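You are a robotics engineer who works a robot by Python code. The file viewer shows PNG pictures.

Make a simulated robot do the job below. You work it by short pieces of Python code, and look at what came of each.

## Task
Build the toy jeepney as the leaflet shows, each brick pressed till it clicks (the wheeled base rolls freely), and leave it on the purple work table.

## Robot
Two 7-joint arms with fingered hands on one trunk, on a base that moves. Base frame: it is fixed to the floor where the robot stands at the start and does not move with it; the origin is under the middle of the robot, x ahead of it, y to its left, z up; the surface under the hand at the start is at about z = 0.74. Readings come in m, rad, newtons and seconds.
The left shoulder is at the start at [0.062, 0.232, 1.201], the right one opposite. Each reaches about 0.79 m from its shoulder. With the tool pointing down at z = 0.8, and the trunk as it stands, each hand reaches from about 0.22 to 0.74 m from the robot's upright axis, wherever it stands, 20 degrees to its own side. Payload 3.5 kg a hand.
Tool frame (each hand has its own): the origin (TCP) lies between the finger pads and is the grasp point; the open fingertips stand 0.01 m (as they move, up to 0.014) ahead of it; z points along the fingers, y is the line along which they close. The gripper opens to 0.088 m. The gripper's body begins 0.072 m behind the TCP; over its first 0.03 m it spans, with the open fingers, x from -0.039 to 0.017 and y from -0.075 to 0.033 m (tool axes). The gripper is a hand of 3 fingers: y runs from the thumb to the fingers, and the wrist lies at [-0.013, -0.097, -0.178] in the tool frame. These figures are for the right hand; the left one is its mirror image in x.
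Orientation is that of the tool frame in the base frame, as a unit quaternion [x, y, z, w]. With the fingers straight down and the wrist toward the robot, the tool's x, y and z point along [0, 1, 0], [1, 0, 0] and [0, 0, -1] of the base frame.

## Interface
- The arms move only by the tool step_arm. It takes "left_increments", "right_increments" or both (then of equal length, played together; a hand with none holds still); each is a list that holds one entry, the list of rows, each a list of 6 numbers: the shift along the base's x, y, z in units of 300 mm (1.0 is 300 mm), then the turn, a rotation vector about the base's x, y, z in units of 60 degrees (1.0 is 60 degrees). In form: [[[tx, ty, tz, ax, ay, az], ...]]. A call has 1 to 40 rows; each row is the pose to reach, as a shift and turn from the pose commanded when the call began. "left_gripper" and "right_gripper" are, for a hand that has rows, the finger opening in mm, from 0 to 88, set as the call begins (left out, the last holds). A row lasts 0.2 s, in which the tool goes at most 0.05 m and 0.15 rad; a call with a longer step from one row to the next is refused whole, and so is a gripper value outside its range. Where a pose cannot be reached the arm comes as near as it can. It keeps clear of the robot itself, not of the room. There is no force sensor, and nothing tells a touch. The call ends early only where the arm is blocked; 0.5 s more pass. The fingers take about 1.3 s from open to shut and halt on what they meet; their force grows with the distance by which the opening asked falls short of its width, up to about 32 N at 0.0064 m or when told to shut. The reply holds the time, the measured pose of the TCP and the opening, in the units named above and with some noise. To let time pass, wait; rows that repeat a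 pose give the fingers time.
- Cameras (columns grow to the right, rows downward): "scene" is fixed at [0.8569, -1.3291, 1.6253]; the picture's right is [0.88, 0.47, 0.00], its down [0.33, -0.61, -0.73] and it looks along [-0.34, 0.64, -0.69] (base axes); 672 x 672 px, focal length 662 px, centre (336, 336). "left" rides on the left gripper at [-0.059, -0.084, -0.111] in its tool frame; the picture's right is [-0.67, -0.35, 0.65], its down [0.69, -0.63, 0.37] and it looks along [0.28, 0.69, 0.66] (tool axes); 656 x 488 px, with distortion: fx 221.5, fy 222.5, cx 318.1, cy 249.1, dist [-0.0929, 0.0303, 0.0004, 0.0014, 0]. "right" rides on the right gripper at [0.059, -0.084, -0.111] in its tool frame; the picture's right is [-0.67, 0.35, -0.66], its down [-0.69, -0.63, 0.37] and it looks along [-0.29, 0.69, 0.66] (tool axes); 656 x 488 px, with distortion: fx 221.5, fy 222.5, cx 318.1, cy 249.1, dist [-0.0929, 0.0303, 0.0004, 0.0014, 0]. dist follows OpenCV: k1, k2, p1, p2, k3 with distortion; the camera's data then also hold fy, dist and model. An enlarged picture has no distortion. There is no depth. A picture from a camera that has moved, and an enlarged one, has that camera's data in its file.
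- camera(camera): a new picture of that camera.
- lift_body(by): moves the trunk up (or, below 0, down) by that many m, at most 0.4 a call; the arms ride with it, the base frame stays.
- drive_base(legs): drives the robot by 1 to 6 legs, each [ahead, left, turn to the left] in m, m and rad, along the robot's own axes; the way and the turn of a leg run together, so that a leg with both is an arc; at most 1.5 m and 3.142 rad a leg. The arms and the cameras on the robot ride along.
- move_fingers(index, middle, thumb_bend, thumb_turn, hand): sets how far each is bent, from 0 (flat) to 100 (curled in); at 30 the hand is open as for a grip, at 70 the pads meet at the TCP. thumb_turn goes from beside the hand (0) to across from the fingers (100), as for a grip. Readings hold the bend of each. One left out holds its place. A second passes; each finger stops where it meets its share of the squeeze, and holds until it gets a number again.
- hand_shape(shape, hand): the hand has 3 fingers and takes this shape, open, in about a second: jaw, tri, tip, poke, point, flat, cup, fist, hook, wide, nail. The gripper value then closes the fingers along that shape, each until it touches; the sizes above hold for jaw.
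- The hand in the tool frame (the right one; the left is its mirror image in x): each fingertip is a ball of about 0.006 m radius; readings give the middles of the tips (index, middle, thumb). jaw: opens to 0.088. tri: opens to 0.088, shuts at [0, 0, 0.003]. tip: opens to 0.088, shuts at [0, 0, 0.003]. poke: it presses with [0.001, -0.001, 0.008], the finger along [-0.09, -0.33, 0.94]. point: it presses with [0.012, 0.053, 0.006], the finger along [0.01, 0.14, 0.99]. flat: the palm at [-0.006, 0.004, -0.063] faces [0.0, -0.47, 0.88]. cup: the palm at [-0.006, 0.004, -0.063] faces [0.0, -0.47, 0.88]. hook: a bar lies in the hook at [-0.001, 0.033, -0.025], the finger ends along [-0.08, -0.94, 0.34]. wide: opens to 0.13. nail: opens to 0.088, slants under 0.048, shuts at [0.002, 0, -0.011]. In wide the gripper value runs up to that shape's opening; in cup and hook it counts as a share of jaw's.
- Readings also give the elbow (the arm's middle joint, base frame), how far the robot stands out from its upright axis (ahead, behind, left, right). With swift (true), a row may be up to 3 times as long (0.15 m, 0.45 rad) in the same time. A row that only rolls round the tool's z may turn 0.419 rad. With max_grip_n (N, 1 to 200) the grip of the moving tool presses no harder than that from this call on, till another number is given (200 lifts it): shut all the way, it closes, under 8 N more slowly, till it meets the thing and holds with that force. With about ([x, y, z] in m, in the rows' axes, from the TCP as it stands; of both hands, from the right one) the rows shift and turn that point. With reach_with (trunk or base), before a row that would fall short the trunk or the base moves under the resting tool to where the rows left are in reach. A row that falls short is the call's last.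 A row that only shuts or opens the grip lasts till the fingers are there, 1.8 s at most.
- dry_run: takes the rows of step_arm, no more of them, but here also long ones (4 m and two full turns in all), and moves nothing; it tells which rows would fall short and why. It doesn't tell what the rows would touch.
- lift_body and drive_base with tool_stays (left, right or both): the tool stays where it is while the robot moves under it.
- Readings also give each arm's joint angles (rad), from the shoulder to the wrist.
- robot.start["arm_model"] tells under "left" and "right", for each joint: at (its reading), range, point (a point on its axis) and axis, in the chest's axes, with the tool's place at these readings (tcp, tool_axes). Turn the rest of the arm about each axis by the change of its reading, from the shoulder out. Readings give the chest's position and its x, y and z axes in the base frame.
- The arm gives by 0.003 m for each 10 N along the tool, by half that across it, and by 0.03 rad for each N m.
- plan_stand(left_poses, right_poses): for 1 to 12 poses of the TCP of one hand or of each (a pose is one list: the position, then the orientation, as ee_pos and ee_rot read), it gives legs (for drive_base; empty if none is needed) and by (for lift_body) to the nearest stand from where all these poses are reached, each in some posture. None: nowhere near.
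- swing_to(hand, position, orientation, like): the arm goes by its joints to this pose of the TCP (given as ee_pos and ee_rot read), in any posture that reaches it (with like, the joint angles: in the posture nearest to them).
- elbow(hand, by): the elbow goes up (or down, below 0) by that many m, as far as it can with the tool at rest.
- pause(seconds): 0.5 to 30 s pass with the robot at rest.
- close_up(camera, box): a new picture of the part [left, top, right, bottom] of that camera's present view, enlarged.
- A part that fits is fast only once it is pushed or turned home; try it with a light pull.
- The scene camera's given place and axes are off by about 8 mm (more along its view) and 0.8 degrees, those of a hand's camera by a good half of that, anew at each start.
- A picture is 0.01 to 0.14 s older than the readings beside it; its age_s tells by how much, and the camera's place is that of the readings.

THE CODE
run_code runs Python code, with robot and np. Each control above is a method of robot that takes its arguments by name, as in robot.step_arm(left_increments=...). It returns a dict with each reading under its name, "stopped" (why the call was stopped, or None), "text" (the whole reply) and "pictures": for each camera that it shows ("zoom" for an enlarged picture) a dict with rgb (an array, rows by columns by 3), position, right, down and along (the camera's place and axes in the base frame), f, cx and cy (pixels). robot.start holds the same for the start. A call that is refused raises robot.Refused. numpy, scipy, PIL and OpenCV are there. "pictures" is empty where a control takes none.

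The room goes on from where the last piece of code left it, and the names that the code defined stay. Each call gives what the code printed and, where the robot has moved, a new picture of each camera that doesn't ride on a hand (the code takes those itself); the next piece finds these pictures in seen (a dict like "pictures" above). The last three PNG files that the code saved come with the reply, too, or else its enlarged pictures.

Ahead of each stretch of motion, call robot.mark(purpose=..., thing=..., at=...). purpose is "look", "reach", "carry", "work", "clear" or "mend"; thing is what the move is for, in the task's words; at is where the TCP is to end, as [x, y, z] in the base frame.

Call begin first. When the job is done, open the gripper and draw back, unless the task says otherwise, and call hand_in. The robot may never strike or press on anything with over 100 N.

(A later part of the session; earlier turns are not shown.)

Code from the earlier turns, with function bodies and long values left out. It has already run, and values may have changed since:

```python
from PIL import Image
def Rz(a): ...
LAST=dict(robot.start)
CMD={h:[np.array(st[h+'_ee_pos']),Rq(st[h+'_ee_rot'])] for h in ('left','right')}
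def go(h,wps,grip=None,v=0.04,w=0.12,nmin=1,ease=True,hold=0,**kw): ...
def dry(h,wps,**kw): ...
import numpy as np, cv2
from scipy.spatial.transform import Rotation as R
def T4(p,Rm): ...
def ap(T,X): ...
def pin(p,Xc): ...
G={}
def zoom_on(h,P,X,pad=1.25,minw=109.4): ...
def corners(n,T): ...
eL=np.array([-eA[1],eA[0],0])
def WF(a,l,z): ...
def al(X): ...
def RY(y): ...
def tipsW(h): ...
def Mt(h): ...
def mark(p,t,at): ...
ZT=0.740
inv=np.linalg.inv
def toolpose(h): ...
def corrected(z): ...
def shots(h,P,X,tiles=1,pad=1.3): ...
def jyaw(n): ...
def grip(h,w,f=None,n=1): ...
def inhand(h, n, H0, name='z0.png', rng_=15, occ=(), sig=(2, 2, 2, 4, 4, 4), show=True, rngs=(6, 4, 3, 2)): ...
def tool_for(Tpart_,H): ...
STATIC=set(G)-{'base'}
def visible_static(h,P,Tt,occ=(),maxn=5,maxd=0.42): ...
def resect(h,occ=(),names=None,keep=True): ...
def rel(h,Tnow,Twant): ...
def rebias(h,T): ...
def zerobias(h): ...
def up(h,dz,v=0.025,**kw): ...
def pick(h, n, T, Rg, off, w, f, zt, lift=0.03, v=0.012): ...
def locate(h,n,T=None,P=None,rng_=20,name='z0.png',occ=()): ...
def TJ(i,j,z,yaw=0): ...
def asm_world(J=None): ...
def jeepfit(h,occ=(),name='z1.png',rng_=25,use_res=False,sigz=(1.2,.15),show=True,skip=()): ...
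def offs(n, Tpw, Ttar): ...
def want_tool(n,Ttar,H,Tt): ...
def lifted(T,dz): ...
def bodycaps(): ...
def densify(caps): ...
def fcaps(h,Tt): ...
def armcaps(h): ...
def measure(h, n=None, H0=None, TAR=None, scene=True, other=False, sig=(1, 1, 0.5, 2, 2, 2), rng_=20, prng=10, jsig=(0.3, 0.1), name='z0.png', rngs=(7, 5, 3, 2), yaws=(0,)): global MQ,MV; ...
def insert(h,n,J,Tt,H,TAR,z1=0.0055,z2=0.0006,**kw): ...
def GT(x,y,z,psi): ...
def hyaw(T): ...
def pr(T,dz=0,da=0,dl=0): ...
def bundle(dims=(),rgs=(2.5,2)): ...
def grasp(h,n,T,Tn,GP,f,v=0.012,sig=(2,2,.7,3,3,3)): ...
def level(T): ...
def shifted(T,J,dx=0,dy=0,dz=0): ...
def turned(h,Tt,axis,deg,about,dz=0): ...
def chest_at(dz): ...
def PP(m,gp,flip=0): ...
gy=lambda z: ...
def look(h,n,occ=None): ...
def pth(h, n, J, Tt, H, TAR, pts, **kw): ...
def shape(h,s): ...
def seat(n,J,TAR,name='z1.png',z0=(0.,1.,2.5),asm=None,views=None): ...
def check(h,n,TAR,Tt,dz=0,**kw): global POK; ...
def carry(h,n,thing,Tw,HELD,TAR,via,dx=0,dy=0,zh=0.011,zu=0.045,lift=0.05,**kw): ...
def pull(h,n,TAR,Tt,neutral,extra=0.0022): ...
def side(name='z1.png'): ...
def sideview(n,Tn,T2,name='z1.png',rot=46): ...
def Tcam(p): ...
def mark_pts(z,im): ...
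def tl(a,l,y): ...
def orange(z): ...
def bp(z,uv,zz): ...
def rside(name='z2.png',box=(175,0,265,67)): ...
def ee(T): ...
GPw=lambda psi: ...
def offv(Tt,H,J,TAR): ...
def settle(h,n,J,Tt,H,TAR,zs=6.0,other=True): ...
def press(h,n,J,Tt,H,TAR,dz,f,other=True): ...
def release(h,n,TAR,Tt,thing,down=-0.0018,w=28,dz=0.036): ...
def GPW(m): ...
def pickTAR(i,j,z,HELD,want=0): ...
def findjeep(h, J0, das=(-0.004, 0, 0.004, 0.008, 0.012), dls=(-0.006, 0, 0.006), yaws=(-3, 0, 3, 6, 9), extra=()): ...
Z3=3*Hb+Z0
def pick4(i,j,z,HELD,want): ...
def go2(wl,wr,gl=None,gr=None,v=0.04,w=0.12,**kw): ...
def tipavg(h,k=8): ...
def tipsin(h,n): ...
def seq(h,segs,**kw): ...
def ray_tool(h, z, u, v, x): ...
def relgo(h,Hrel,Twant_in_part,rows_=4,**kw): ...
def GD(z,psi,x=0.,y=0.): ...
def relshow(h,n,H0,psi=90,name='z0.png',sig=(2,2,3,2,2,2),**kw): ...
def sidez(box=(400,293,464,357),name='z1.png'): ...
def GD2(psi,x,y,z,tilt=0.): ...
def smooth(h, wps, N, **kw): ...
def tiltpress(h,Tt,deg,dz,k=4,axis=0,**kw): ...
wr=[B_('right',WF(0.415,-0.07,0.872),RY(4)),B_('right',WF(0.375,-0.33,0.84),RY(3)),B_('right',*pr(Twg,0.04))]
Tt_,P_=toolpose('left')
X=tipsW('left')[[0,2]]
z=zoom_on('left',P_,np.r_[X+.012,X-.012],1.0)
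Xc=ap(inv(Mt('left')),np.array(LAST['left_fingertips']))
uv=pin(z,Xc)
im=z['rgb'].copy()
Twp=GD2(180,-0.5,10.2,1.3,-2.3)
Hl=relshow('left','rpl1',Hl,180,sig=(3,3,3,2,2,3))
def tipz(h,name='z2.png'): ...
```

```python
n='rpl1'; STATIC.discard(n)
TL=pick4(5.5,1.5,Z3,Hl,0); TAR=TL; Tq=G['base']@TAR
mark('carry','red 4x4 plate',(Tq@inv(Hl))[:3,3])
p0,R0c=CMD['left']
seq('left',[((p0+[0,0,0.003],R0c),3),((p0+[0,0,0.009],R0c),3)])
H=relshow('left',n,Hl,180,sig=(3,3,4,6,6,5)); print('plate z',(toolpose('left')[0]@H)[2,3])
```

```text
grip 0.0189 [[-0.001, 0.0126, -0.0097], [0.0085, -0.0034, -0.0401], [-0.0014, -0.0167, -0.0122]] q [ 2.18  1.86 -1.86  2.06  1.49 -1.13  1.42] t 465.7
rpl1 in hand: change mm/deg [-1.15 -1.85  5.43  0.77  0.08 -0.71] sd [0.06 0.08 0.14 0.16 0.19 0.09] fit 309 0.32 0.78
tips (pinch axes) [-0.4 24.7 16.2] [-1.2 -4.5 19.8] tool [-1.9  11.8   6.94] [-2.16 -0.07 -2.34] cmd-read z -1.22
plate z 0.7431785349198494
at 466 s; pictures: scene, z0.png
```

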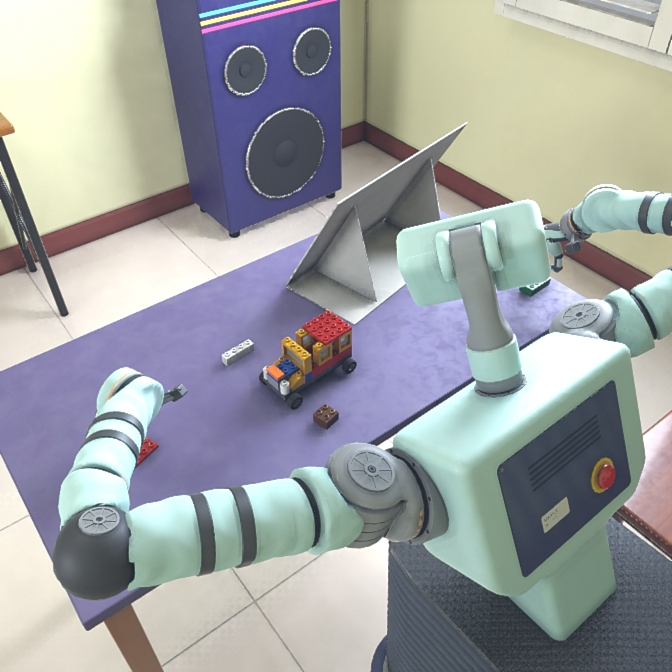

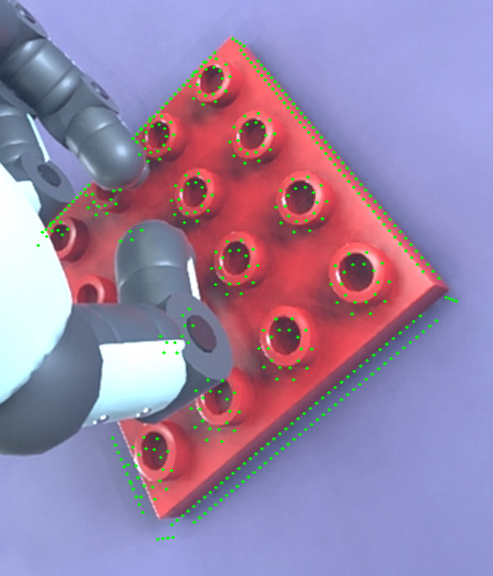

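```python
Tt_,P_=toolpose('left'); Tn,q=locate('left',n,Tt_,P_); G[n]=Tn
Hl=relshow('left',n,inv(Tt_)@Tn,180,sig=(2,2,2,1,1,2))
mark('mend','red 4x4 plate',(Tn@GD2(180,0,9.8,2.4,-4))[:3,3])
Twp=GD2(180,-0.6,8.8,9.5,-4.0)
relgo('left',Hl,Twp,3,left_gripper=42.,max_grip_n=30.)
Hl=relshow('left',n,inv(Twp),180); tipz('left')
```

```text
rpl1 at [0.4898 0.3923 0.74  ] yaw -162.13 moved mm [ 2.4 -0.5] 2.46 fit [406.     0.48   0.81]
rpl1 in hand: change mm/deg [ 0.26  0.39  0.94 -0.04  0.18 -0.03] sd [0.06 0.07 0.11 0.13 0.17 0.08] fit 406 0.2 0.95
tips (pinch axes) [ 0.4 21.4 20.2] [-0.5 -7.7 23.9] tool [-1.13  8.45 11.01] [-2.53 -0.25 -2.37] cmd-read z -1.22
grip 0.0419 [[-0.0008, 0.0269, -0.0112], [0.0077, -0.0028, -0.0381], [0.0004, -0.0273, -0.0106]] q [ 2.18  1.83 -1.86  2.05  1.51 -1.17  1.47] t 467.2
rpl1 in hand: change mm/deg [-0.63 -0.25 -0.1   0.35 -0.45 -0.13] sd [0.06 0.09 0.14 0.17 0.18 0.07] fit 410 0.2 0.94
tips (pinch axes) [-0.2 36.6 18.9] [ -1.5 -17.6  21.8] tool [-1.15  9.01  9.45] [-3.65  0.45 -0.14] cmd-read z 0.57
at 467 s; pictures: scene, z0.png, z2.png
```

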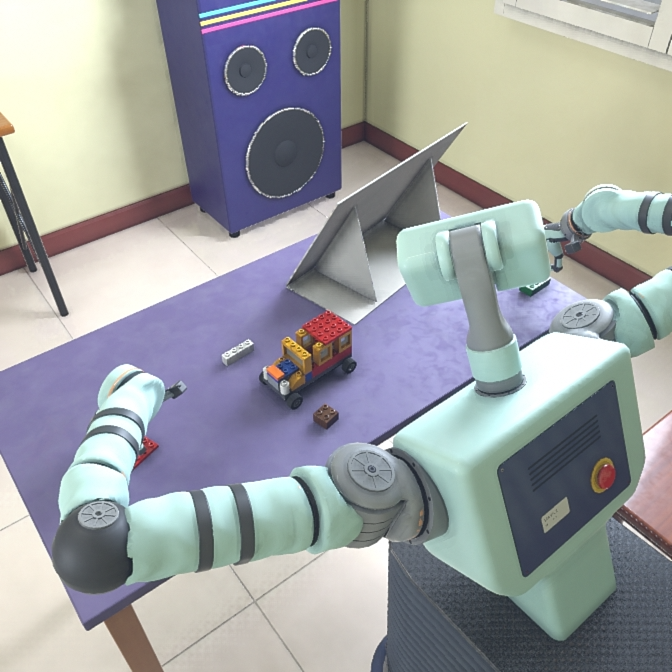

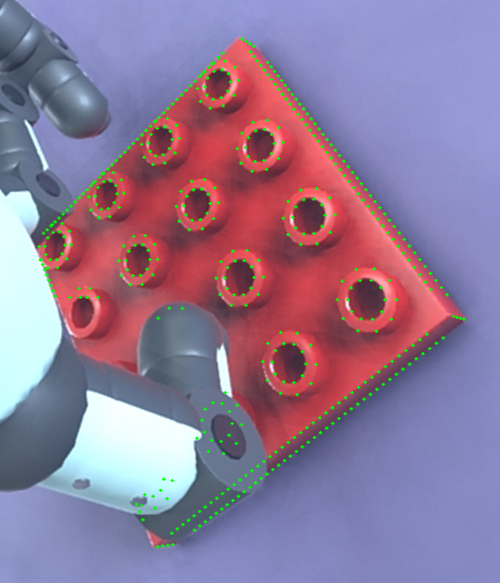

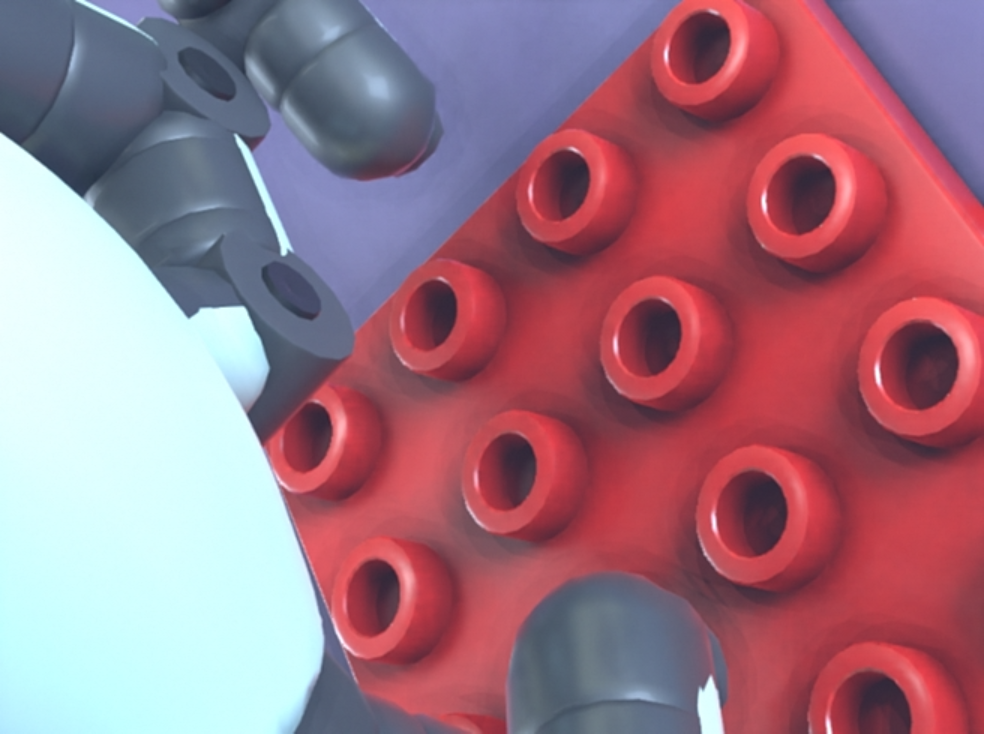

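```python
Twp=GD2(180,-0.4,8.9,2.0,-3.9)
relgo('left',Hl,Twp,4)
Hl=relshow('left',n,inv(Twp),180); tipz('left')
```

```text
grip 0.0422 [[-0.0008, 0.0269, -0.0112], [0.0077, -0.0028, -0.0381], [0.0004, -0.0273, -0.0106]] q [ 2.16  1.83 -1.87  2.04  1.49 -1.14  1.47] t 468.4
rpl1 in hand: change mm/deg [ 0.08 -0.17 -0.79 -0.17  0.13 -0.15] sd [0.06 0.09 0.14 0.16 0.2  0.08] fit 354 0.21 0.95
tips (pinch axes) [ 0.6 36.6 10.4] [ -0.8 -17.5  13.7] tool [-0.3   9.01  1.17] [-4.07 -0.14 -0.15] cmd-read z 1.62
at 468 s; pictures: scene, z0.png, z2.png
```

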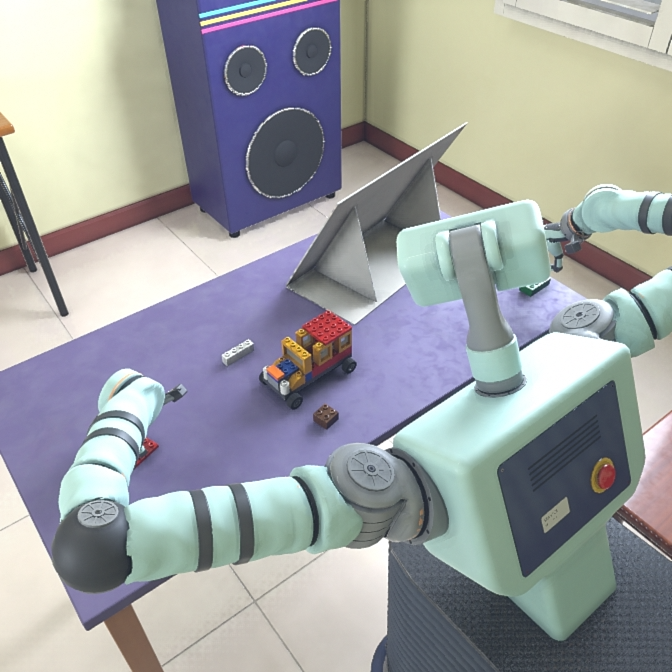

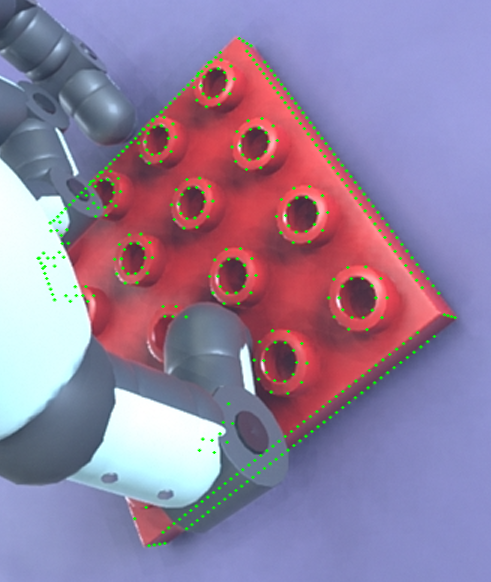

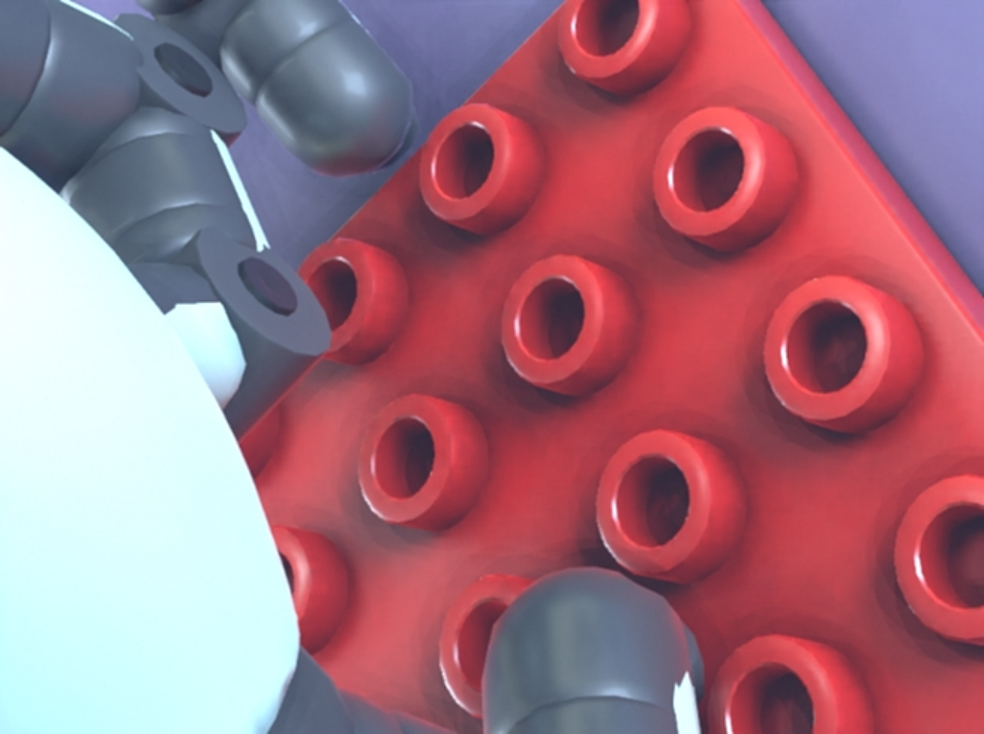

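```python
grip('left',0,5,n=7)
Hl=relshow('left',n,Hl,180,sig=(3,3,3,2,2,3)); tipz('left')
```

```text
grip 0.0363 tips [[-0.001, 0.0241, -0.0104], [0.0084, -0.0025, -0.0444], [-0.0012, -0.0248, -0.0109]] bend [62.0, 97.0, 41.0, 100.0] t 470.7
rpl1 in hand: change mm/deg [-0.76 -0.59  0.3   0.08 -0.14 -1.32] sd [0.06 0.08 0.13 0.16 0.2  0.08] fit 373 0.2 0.94
tips (pinch axes) [ 0.8 34.4 10.1] [ -0.3 -14.4  14. ] tool [-0.83  9.64  1.44] [-3.99 -0.04 -1.48] cmd-read z 1.22
at 471 s; pictures: scene, z0.png, z2.png
```

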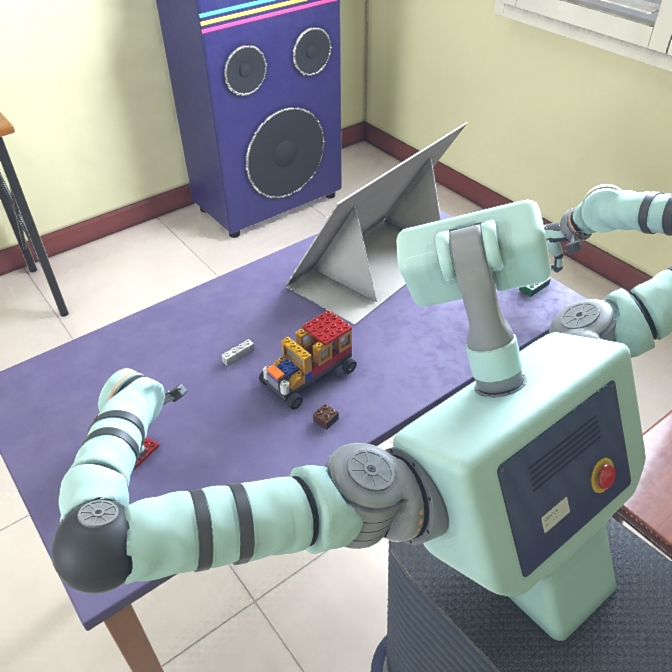

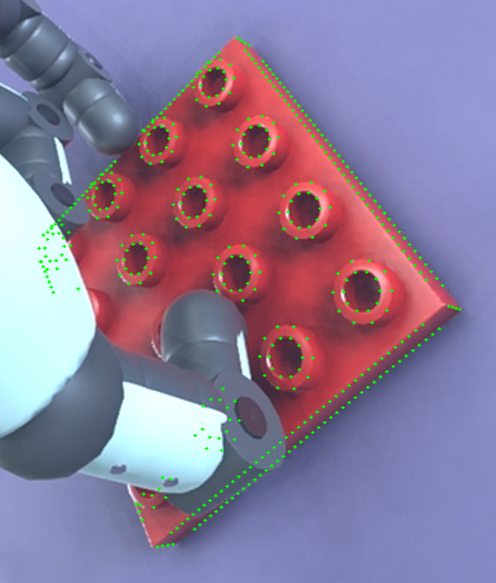

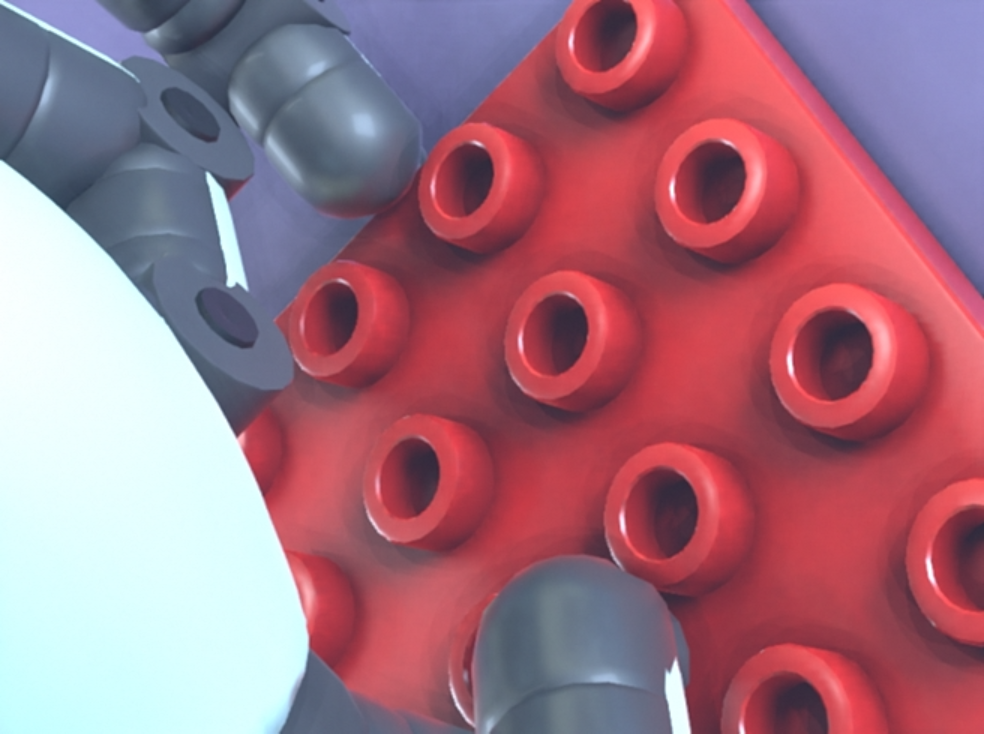

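```python
Twp=GD2(180,-0.83,9.5,2.1,-3.3)
Tt_=toolpose('left')[0]; w=rel('left',Tt_,Tt_@Hl@GD2(180,-0.83,9.6,2.2,-3.3)@T4([0,0,0],Rz(1.48)))
print(((w[0]-CMD['left'][0])*1e3).round(2),np.degrees(R.from_matrix(w[1]@CMD['left'][1].T).as_rotvec()).round(2))
z_before=(Tt_@Hl)[2,3]
seq('left',[(w,5)])
Hl=relshow('left',n,Hl,180,sig=(3,3,3,3,3,3)); tipz('left')
Tp_=toolpose('left')[0]@Hl; print('plate rise',(Tp_[2,3]-z_before)*1e3)
```

```text
[ 0.04 -0.01  0.76] [ 0.06  0.69 -0.  ]
grip 0.0363 [[-0.001, 0.0241, -0.0104], [0.0084, -0.0025, -0.0444], [0.0002, -0.0245, -0.0108]] q [ 2.16  1.83 -1.86  2.05  1.48 -1.14  1.48] t 472.2
rpl1 in hand: change mm/deg [0.26 0.04 0.11 0.45 0.17 0.08] sd [0.06 0.08 0.13 0.16 0.19 0.08] fit 372 0.2 0.94
tips (pinch axes) [ 1.  34.3 10.5] [ -1.4 -14.2  13.9] tool [-0.58  9.62  1.62] [-3.55 -0.22 -1.39] cmd-read z 0.28
plate rise 0.6536620409413052
at 472 s; pictures: scene, z0.png, z2.png
```

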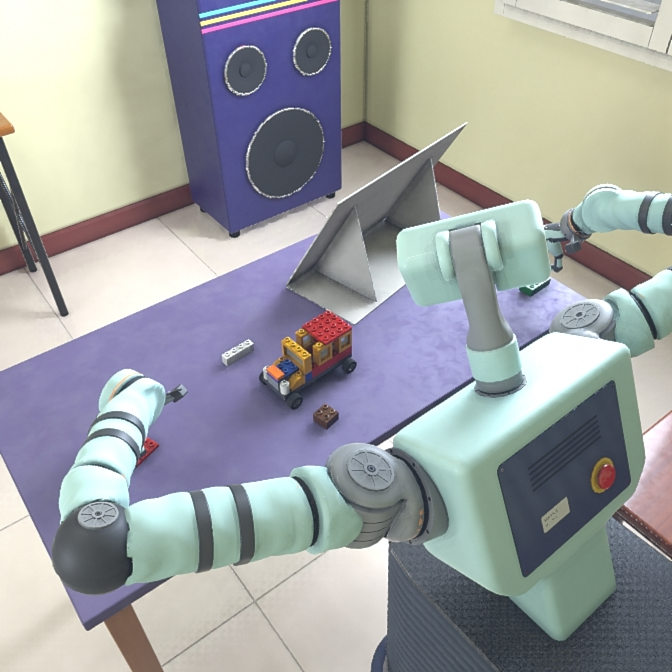

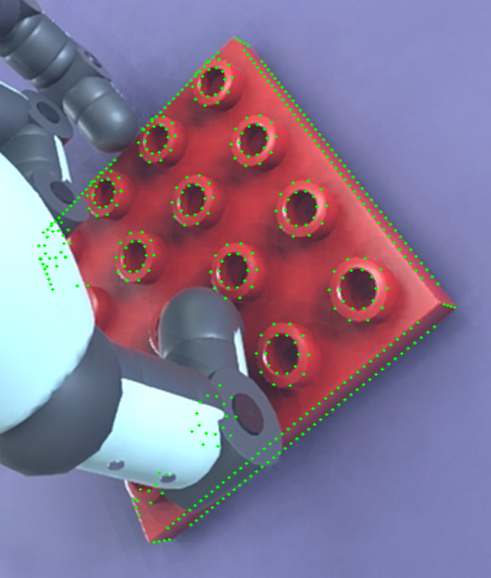

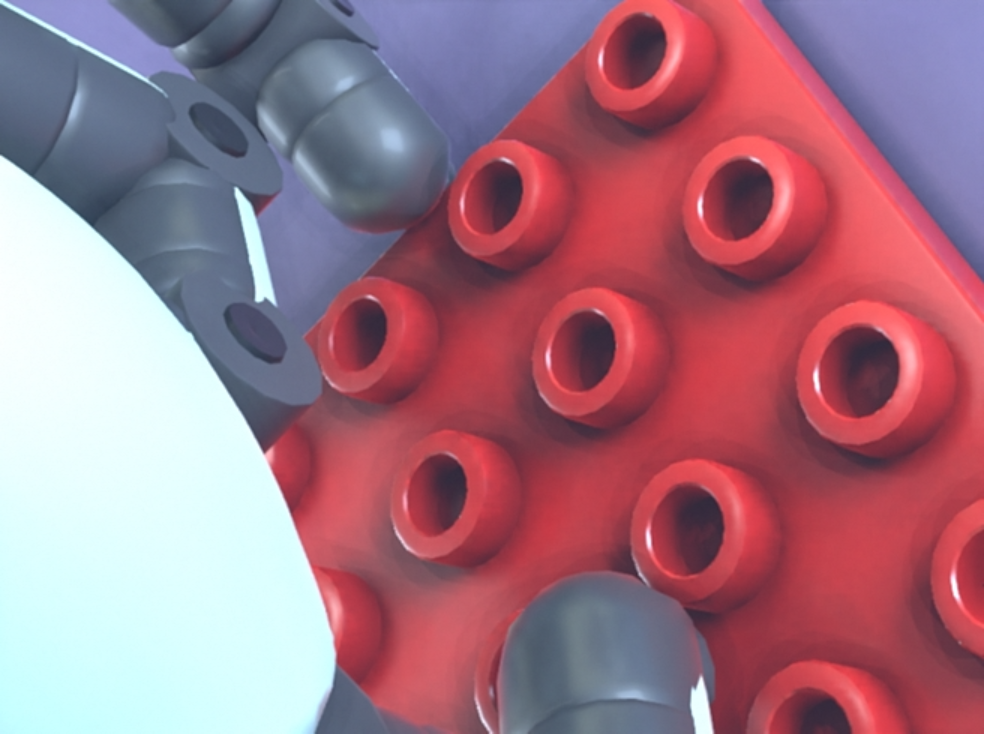

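```python
mark('carry','red 4x4 plate',(Tq@inv(Hl))[:3,3])
p0,R0c=CMD['left']
smooth('left',[(p0+[0,0,0.006],R0c)],8)
H=relshow('left',n,Hl,180,sig=(3,3,4,6,6,5)); print('plate z',(toolpose('left')[0]@H)[2,3]); tipz('left')
```

```text
grip 0.0363 q [ 2.17  1.84 -1.85  2.05  1.5  -1.15  1.47] t 474.1
rpl1 in hand: change mm/deg [-0.01  0.02  0.07  0.03 -0.16  0.01] sd [0.06 0.08 0.13 0.16 0.2  0.08] fit 370 0.25 0.94
tips (pinch axes) [ 1.  34.3 10.6] [ -1.4 -14.2  14. ] tool [-0.6  9.6  1.7] [-3.52 -0.06 -1.39] cmd-read z 1.58
plate z 0.7463855407150393
at 474 s; pictures: scene, z0.png, z2.png
```

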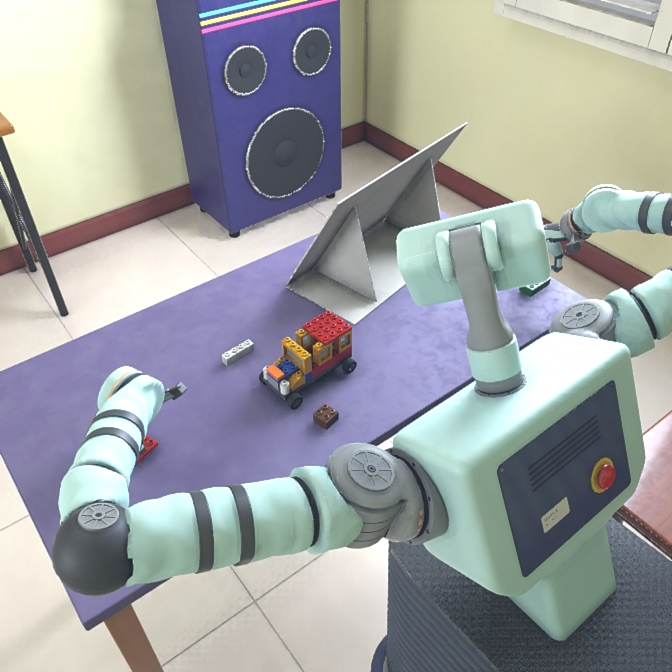

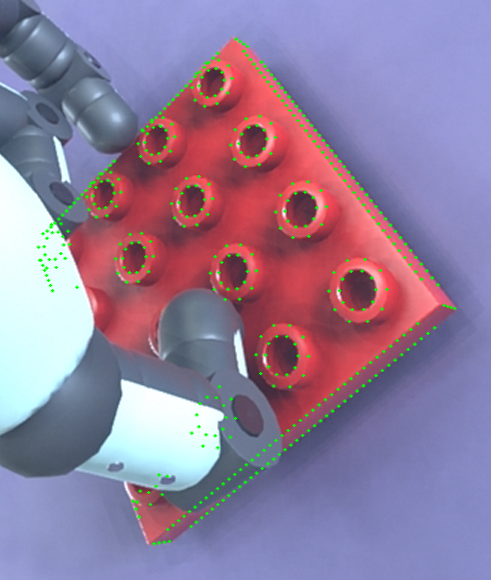

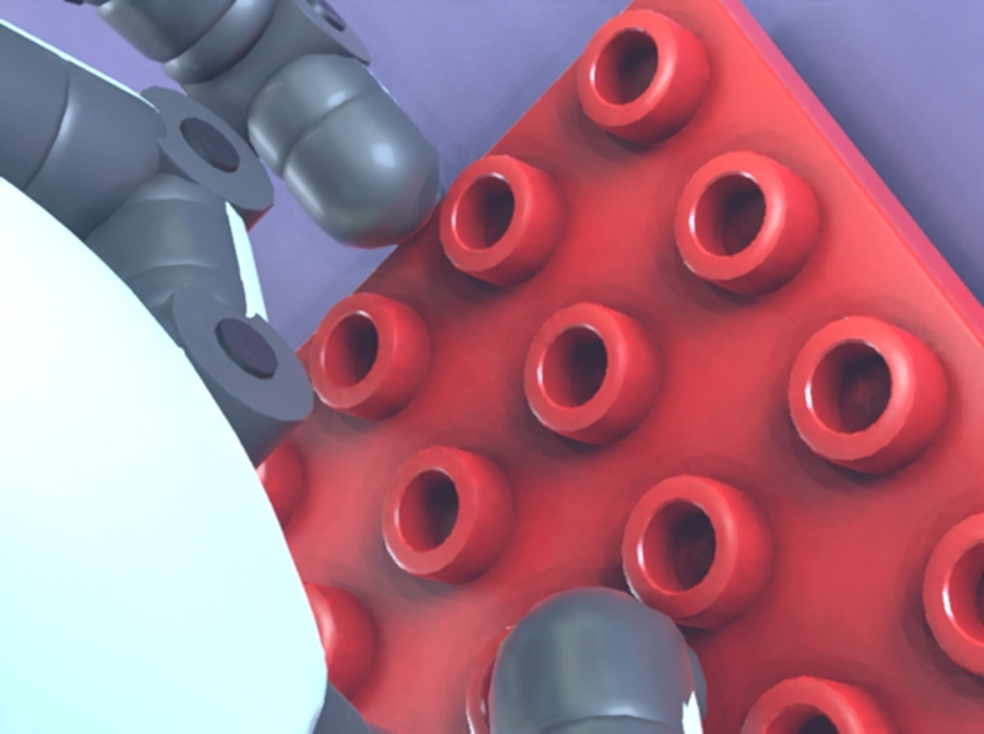

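```python
Tt_=toolpose('left')[0]
Tmid=T4(WF(0.442,0.20,0.750),Rz(3)@Tq[:3,:3])@inv(H)
W1=T4(WF(0.44,0.185,0.846),Rz(1)@Tq[:3,:3])@inv(H); W2=lifted(Tq,0.016)@inv(H)
print(dry('left',[rel('left',Tt_,x) for x in (Tmid,W1,W2,Tq@inv(H))]))
smooth('left',[rel('left',Tt_,Tmid)],20)
H=relshow('left',n,H,180,sig=(3,3,4,6,6,5))
```

```text
every row is in reach
grip 0.0363 q [ 2.29  1.46 -1.83  2.36  1.5  -1.4   2.02] t 478.3
rpl1 in hand: change mm/deg [-0.06 -0.06 -0.13  0.28 -0.33 -0.09] sd [0.06 0.08 0.13 0.15 0.19 0.08] fit 391 0.27 0.94
tips (pinch axes) [ 1.  34.3 10.6] [ -1.4 -14.2  13.8] tool [-0.64  9.66  1.62] [-3.23  0.27 -1.49] cmd-read z 0.27
at 478 s; pictures: scene, z0.png
```

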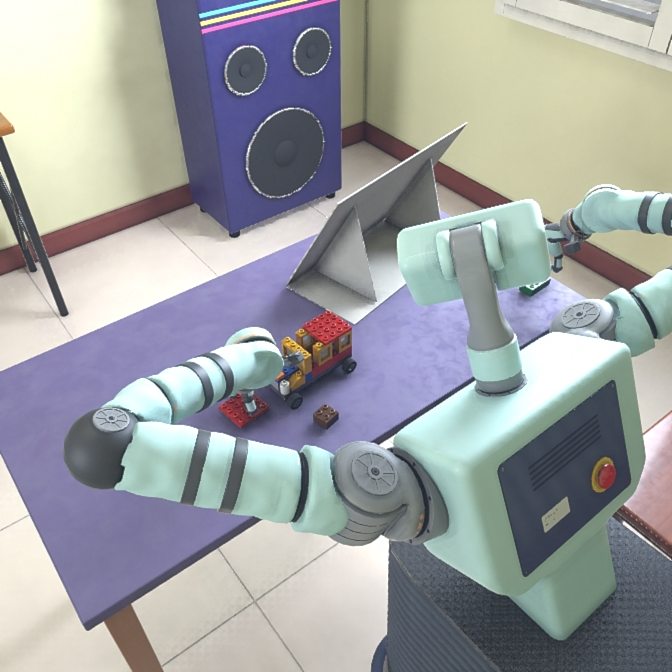

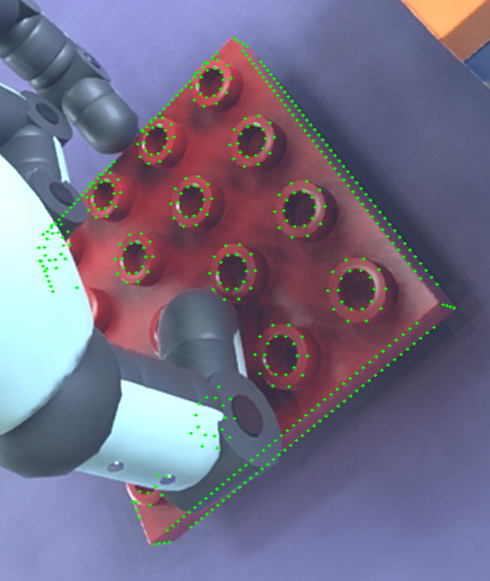

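```python
Tt_=toolpose('left')[0]; Jb=G['base']
W1=T4(WF(0.44,0.178,0.847),Rz(1)@Tq[:3,:3])@inv(H); W2=lifted(shifted(Tq,Jb,0.002,0),0.0125)@inv(H)
print(al(W2[:3,3]),al((Tq@inv(H))[:3,3]))
smooth('left',[rel('left',Tt_,W1),rel('left',Tt_,W2)],20,round_=18)
H=relshow('left',n,H,180,sig=(3,3,4,6,6,5),name='z1.png')
J,Tt,H=measure('left',n,H,TAR,name='z0.png',sig=(1,1,1,2,2,2))
print(TAR.round(3))
```

```text
[0.45175575 0.07852896 0.84351709] [0.45188442 0.07653311 0.83101709]
grip 0.0 q [ 2.56  1.1  -1.73  2.18  1.88 -1.56  2.14] t 482.9
rpl1 in hand: change mm/deg [-0.36 -1.45  3.75 -0.11 -1.72  0.25] sd [0.09 0.08 0.14 0.18 0.19 0.1 ] fit 165 0.54 0.67
tips (pinch axes) [ 3.6 13.  16.4] [ 1.5  6.2 17.1] tool [-0.91 11.34  5.29] [-3.32  1.99 -1.29] cmd-read z 1.16
jeep [0.4432 0.0596 0.7716] yaw 93.71 moved [-0.1   0.26 -0.07  0.01 -0.    0.03] q [0.9  0.26] |  lj:818/832,0.21 lj:826/877,0.21 lj:549/581,0.32 lp:160/400,0.69 sj:1790/1912,0.28 sp:157/478,0.52
   tool [0.451  0.0792 0.8425] cmd-true [1.08 0.57 1.29] cmd-read [0.64 0.44 1.16]
   in hand [ -3.37 -12.87   8.09] change [-2.67 -1.78  2.23  1.75 11.92 -0.49] sd [0.03 0.04 0.05 0.14 0.09 0.07]
   >> rpl1 off mm [ 4.34 -0.21  5.7 ] deg [-10.24  -1.03  -0.6 ]
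[[ 0.    -1.     0.     0.016]
 [ 1.     0.     0.     0.   ]
 [ 0.     0.     1.     0.058]
 [ 0.     0.     0.     1.   ]]
at 483 s; pictures: scene, z1.png, z0.png
```

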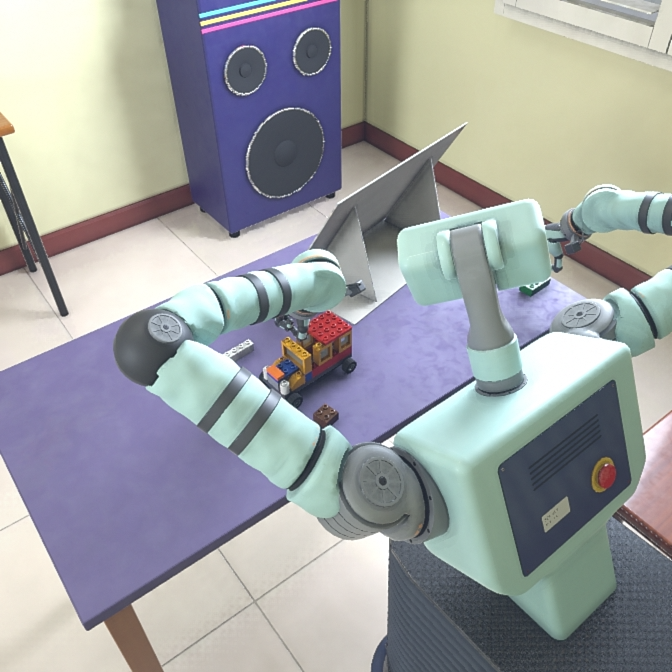

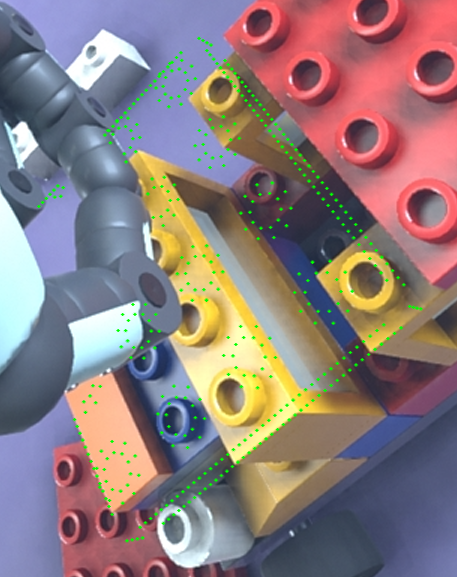

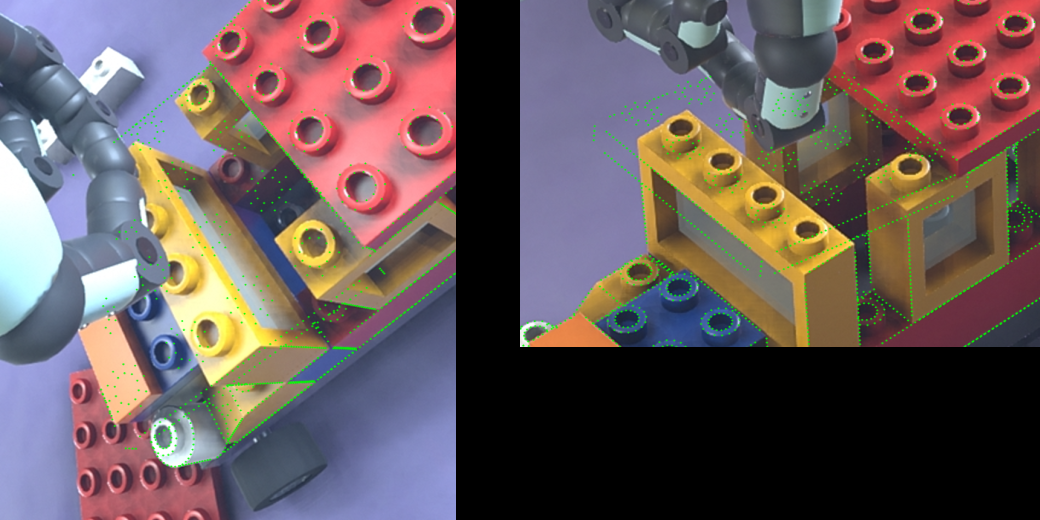

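```python
Tt_,P_=toolpose('left'); Image.fromarray(P_['rgb']).save('z2.png')
im=P_['rgb'].astype(int)
z=shots('left',P_,corners('rpl1',T4(WF(0.43,0.195,ZT),np.eye(3))),pad=1.6); Image.fromarray(z['rgb']).save('z1.png')
```

```text
at 483 s; pictures: z2.png, z1.png
```

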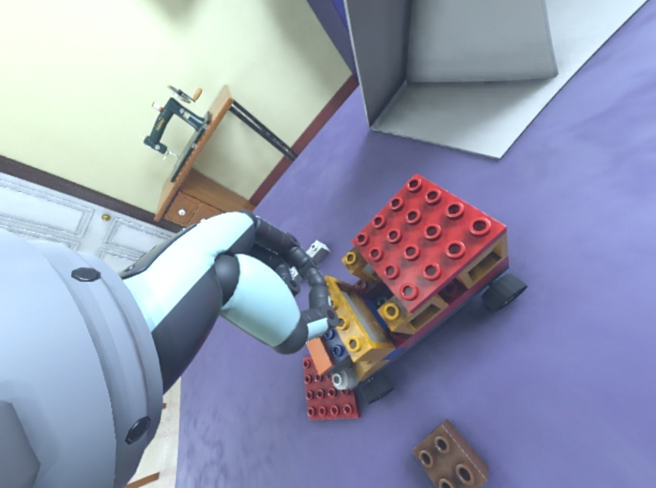

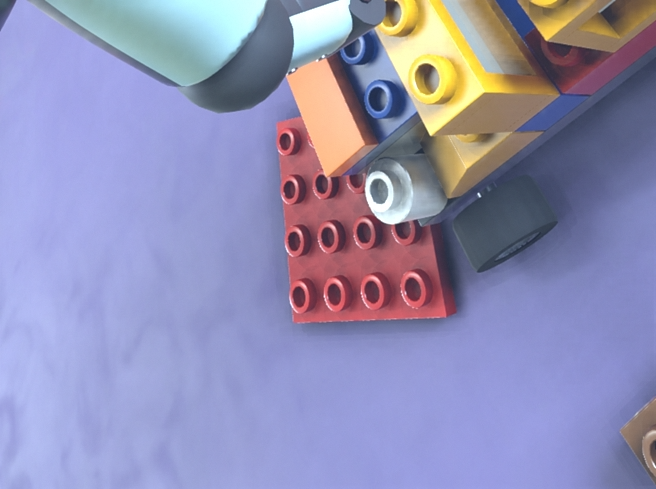

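```python
pts=bp(z,[[302,296],[337,293],[375,291],[415,287],[296,240],[291,189],[288,141]],ZT+0.0106)
print(np.array([al(p) for p in pts]).round(4))
ex=(pts[3]-pts[0])/3; ey=(pts[6]-pts[0])/3; c=pts[0]+1.5*ex+1.5*ey
G['rpl1']=T4([c[0],c[1],ZT],Rz(np.degrees(np.arctan2(ex[1],ex[0]))))
Tt_,P_=toolpose('left')
Tn,q=locate('left','rpl1',Tt_,P_,occ=asm_world(),name='z1.png'); G['rpl1']=Tn
Tb,q=locate('left','brown',Tt_,P_,occ=asm_world(),name='z2.png')
print([round(hyaw(Tn@GT(0,0,0,p)),1) for p in (0,90,180,270)])
print('plate corners',np.array([al(ap(Tn,np.array([x,y,0])*0.032)) for x in (-1,1) for y in (-1,1)]).round(3))
print('jeep corners',np.array([al(ap(G['base'],np.array([x*0.08,y*0.032,0]))) for x in (-1,1) for y in (-1,1)]).round(3))
```

```text
[[0.4125 0.2079 0.7506]
 [0.4078 0.1928 0.7506]
 [0.4027 0.1777 0.7506]
 [0.3981 0.1627 0.7506]
 [0.428  0.2033 0.7506]
 [0.4431 0.1985 0.7506]
 [0.4579 0.1929 0.7506]]
rpl1 at [0.4283 0.1794 0.74  ] yaw -108.14 moved mm [0.3 1.6] -0.54 fit [324.     0.25   0.94]
brown at [0.3411 0.099  0.74  ] yaw -78.6 moved mm [2.1 2. ] 0.11 fit [212.     0.28   0.92]
[np.float64(-108.1), np.float64(-18.1), np.float64(71.9), np.float64(161.9)]
plate corners [[0.408 0.22  0.74 ]
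 [0.469 0.2   0.74 ]
 [0.388 0.159 0.74 ]
 [0.449 0.139 0.74 ]]
jeep corners [[ 0.48  -0.018  0.772]
 [ 0.416 -0.022  0.772]
 [ 0.47   0.141  0.772]
 [ 0.406  0.137  0.772]]
at 483 s; pictures: z1.png, z2.png
```

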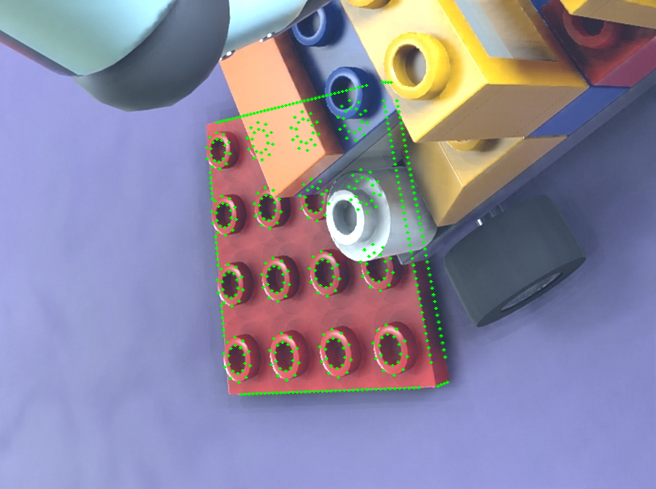

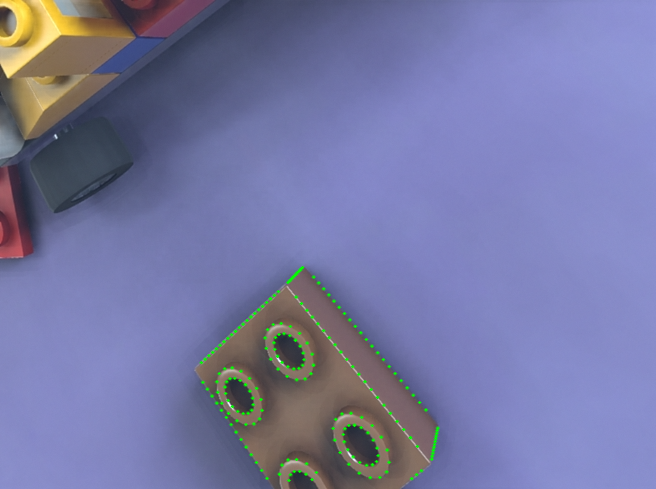

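```python
n='rpl1'; Tt_=toolpose('left')[0]
Twp=GD2(90,-0.6,9.0,10.5,-3.0); Tw_=G[n]@Twp
mark('mend','red 4x4 plate',(G[n]@GD2(90,0,9.5,2.5,-3))[:3,3])
wps=[rel('left',Tt_,T4(WF(0.447,0.165,0.850),RY(-8))),rel('left',Tt_,T4(Tw_[:3,3]+eL*0.014+[0,0,0.06],Tw_[:3,:3])),rel('left',Tt_,T4(Tw_[:3,3]+eL*0.004+[0,0,0.012],Tw_[:3,:3])),rel('left',Tt_,Tw_)]
t=dry('left',wps); print(t); assert 'every' in t
go('left',wps,v=0.025,w=0.08,grip=42,max_grip_n=30)
Hl=relshow('left',n,inv(Twp),90,occ=asm_world())
Tt_,P_=toolpose('left'); Image.fromarray(P_['rgb']).save('z2.png')
r=measure('left',None,None,None,name='z1.png')
```

```text
every row is in reach
left at [ 0.3551 -0.7262  0.749 ] err mm [ 0.9  0.2 -2.1] deg [ 0.17 -0.07  0.02] grip 0.0433
rpl1 in hand: change mm/deg [-0.66  0.61 -0.47 -0.17  0.05 -0.11] sd [0.07 0.1  0.15 0.18 0.18 0.08] fit 406 0.3 0.89
tips (pinch axes) [-1.6 36.1 19. ] [  0.1 -19.   23.7] tool [-1.25  8.39 10.03] [-3.17 -0.06 -0.11] cmd-read z 2.08
jeep [0.4432 0.0595 0.7716] yaw 93.68 moved [-0.02 -0.06 -0.09 -0.01 -0.02 -0.04] q [0.84 1.  ] |  lj:1413/1505,0.29 lj:1414/1504,0.34 sj:2077/2356,0.25
   tool [0.4359 0.1766 0.7494] cmd-true [ 1.34 -0.04  1.67] cmd-read [0.76 0.59 2.08]
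at 485 s; pictures: scene, z0.png, z2.png, z1.png
```

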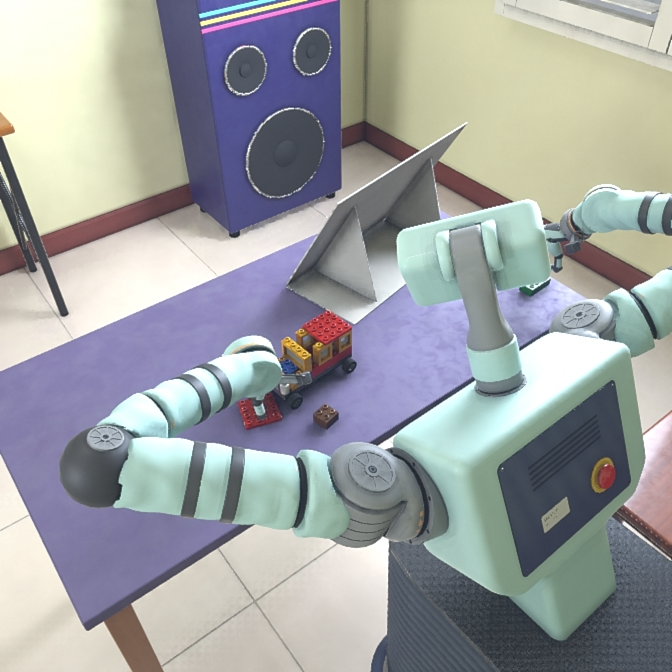

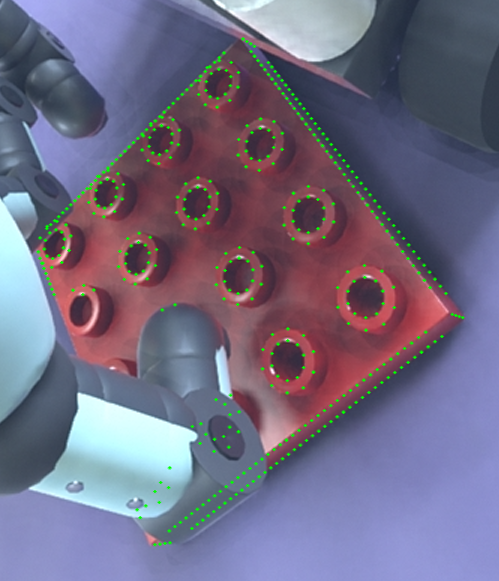

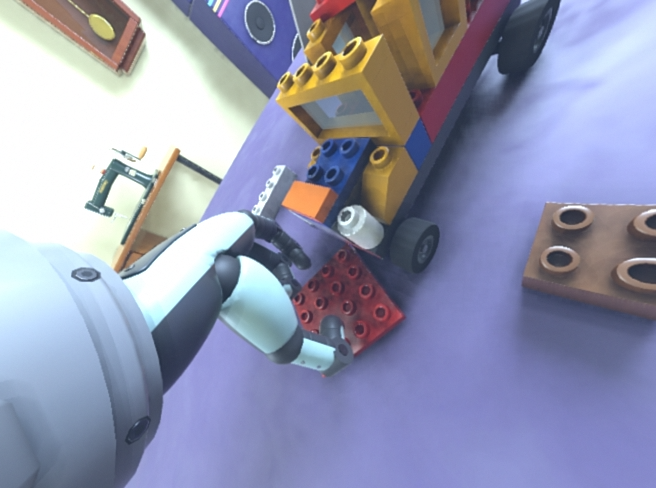

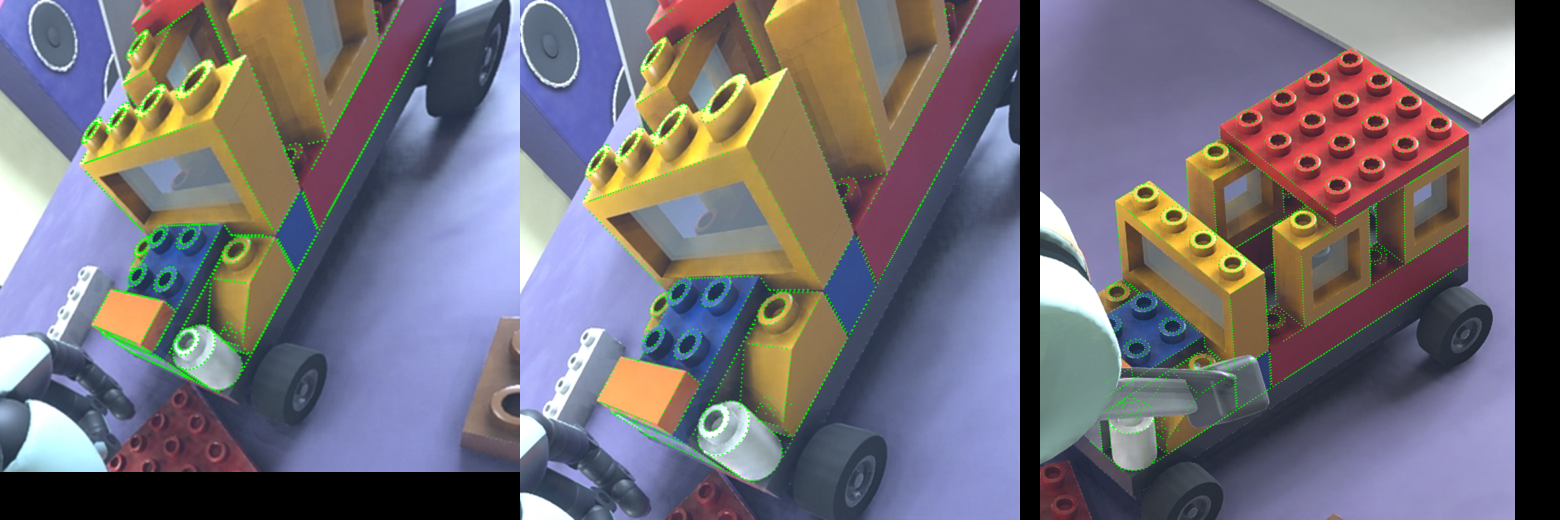

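```python
Twp=GD2(90,-0.5,9.3,2.1,-3.0)
Tt_=toolpose('left')[0]
smooth('left',[rel('left',Tt_,Tt_@Hl@Twp)],5)
Hl=relshow('left',n,inv(Twp),90); tipz('left')
def lvl(Hr,psi):
    F=inv(T4([0,0,0],Rz(psi-90)))@inv(Hr); return round(float(ap(F,np.array([0,0.0235,0]))[2]*1e3),2)
print('index level',lvl(Hl,90))
```

```text
grip 0.0433 q [ 2.18  1.51 -1.75  2.4   1.39 -1.16  1.57] t 486.6
rpl1 in hand: change mm/deg [-0.08 -0.8   0.81 -0.27  0.28 -0.15] sd [0.07 0.09 0.14 0.16 0.21 0.09] fit 381 0.34 0.88
tips (pinch axes) [-0.9 37.9 11.7] [  0.7 -17.2  16.5] tool [-0.55 10.14  2.81] [-3.27 -0.28 -0.15] cmd-read z 0.25
index level 1.47
at 487 s; pictures: scene, z0.png, z2.png
```

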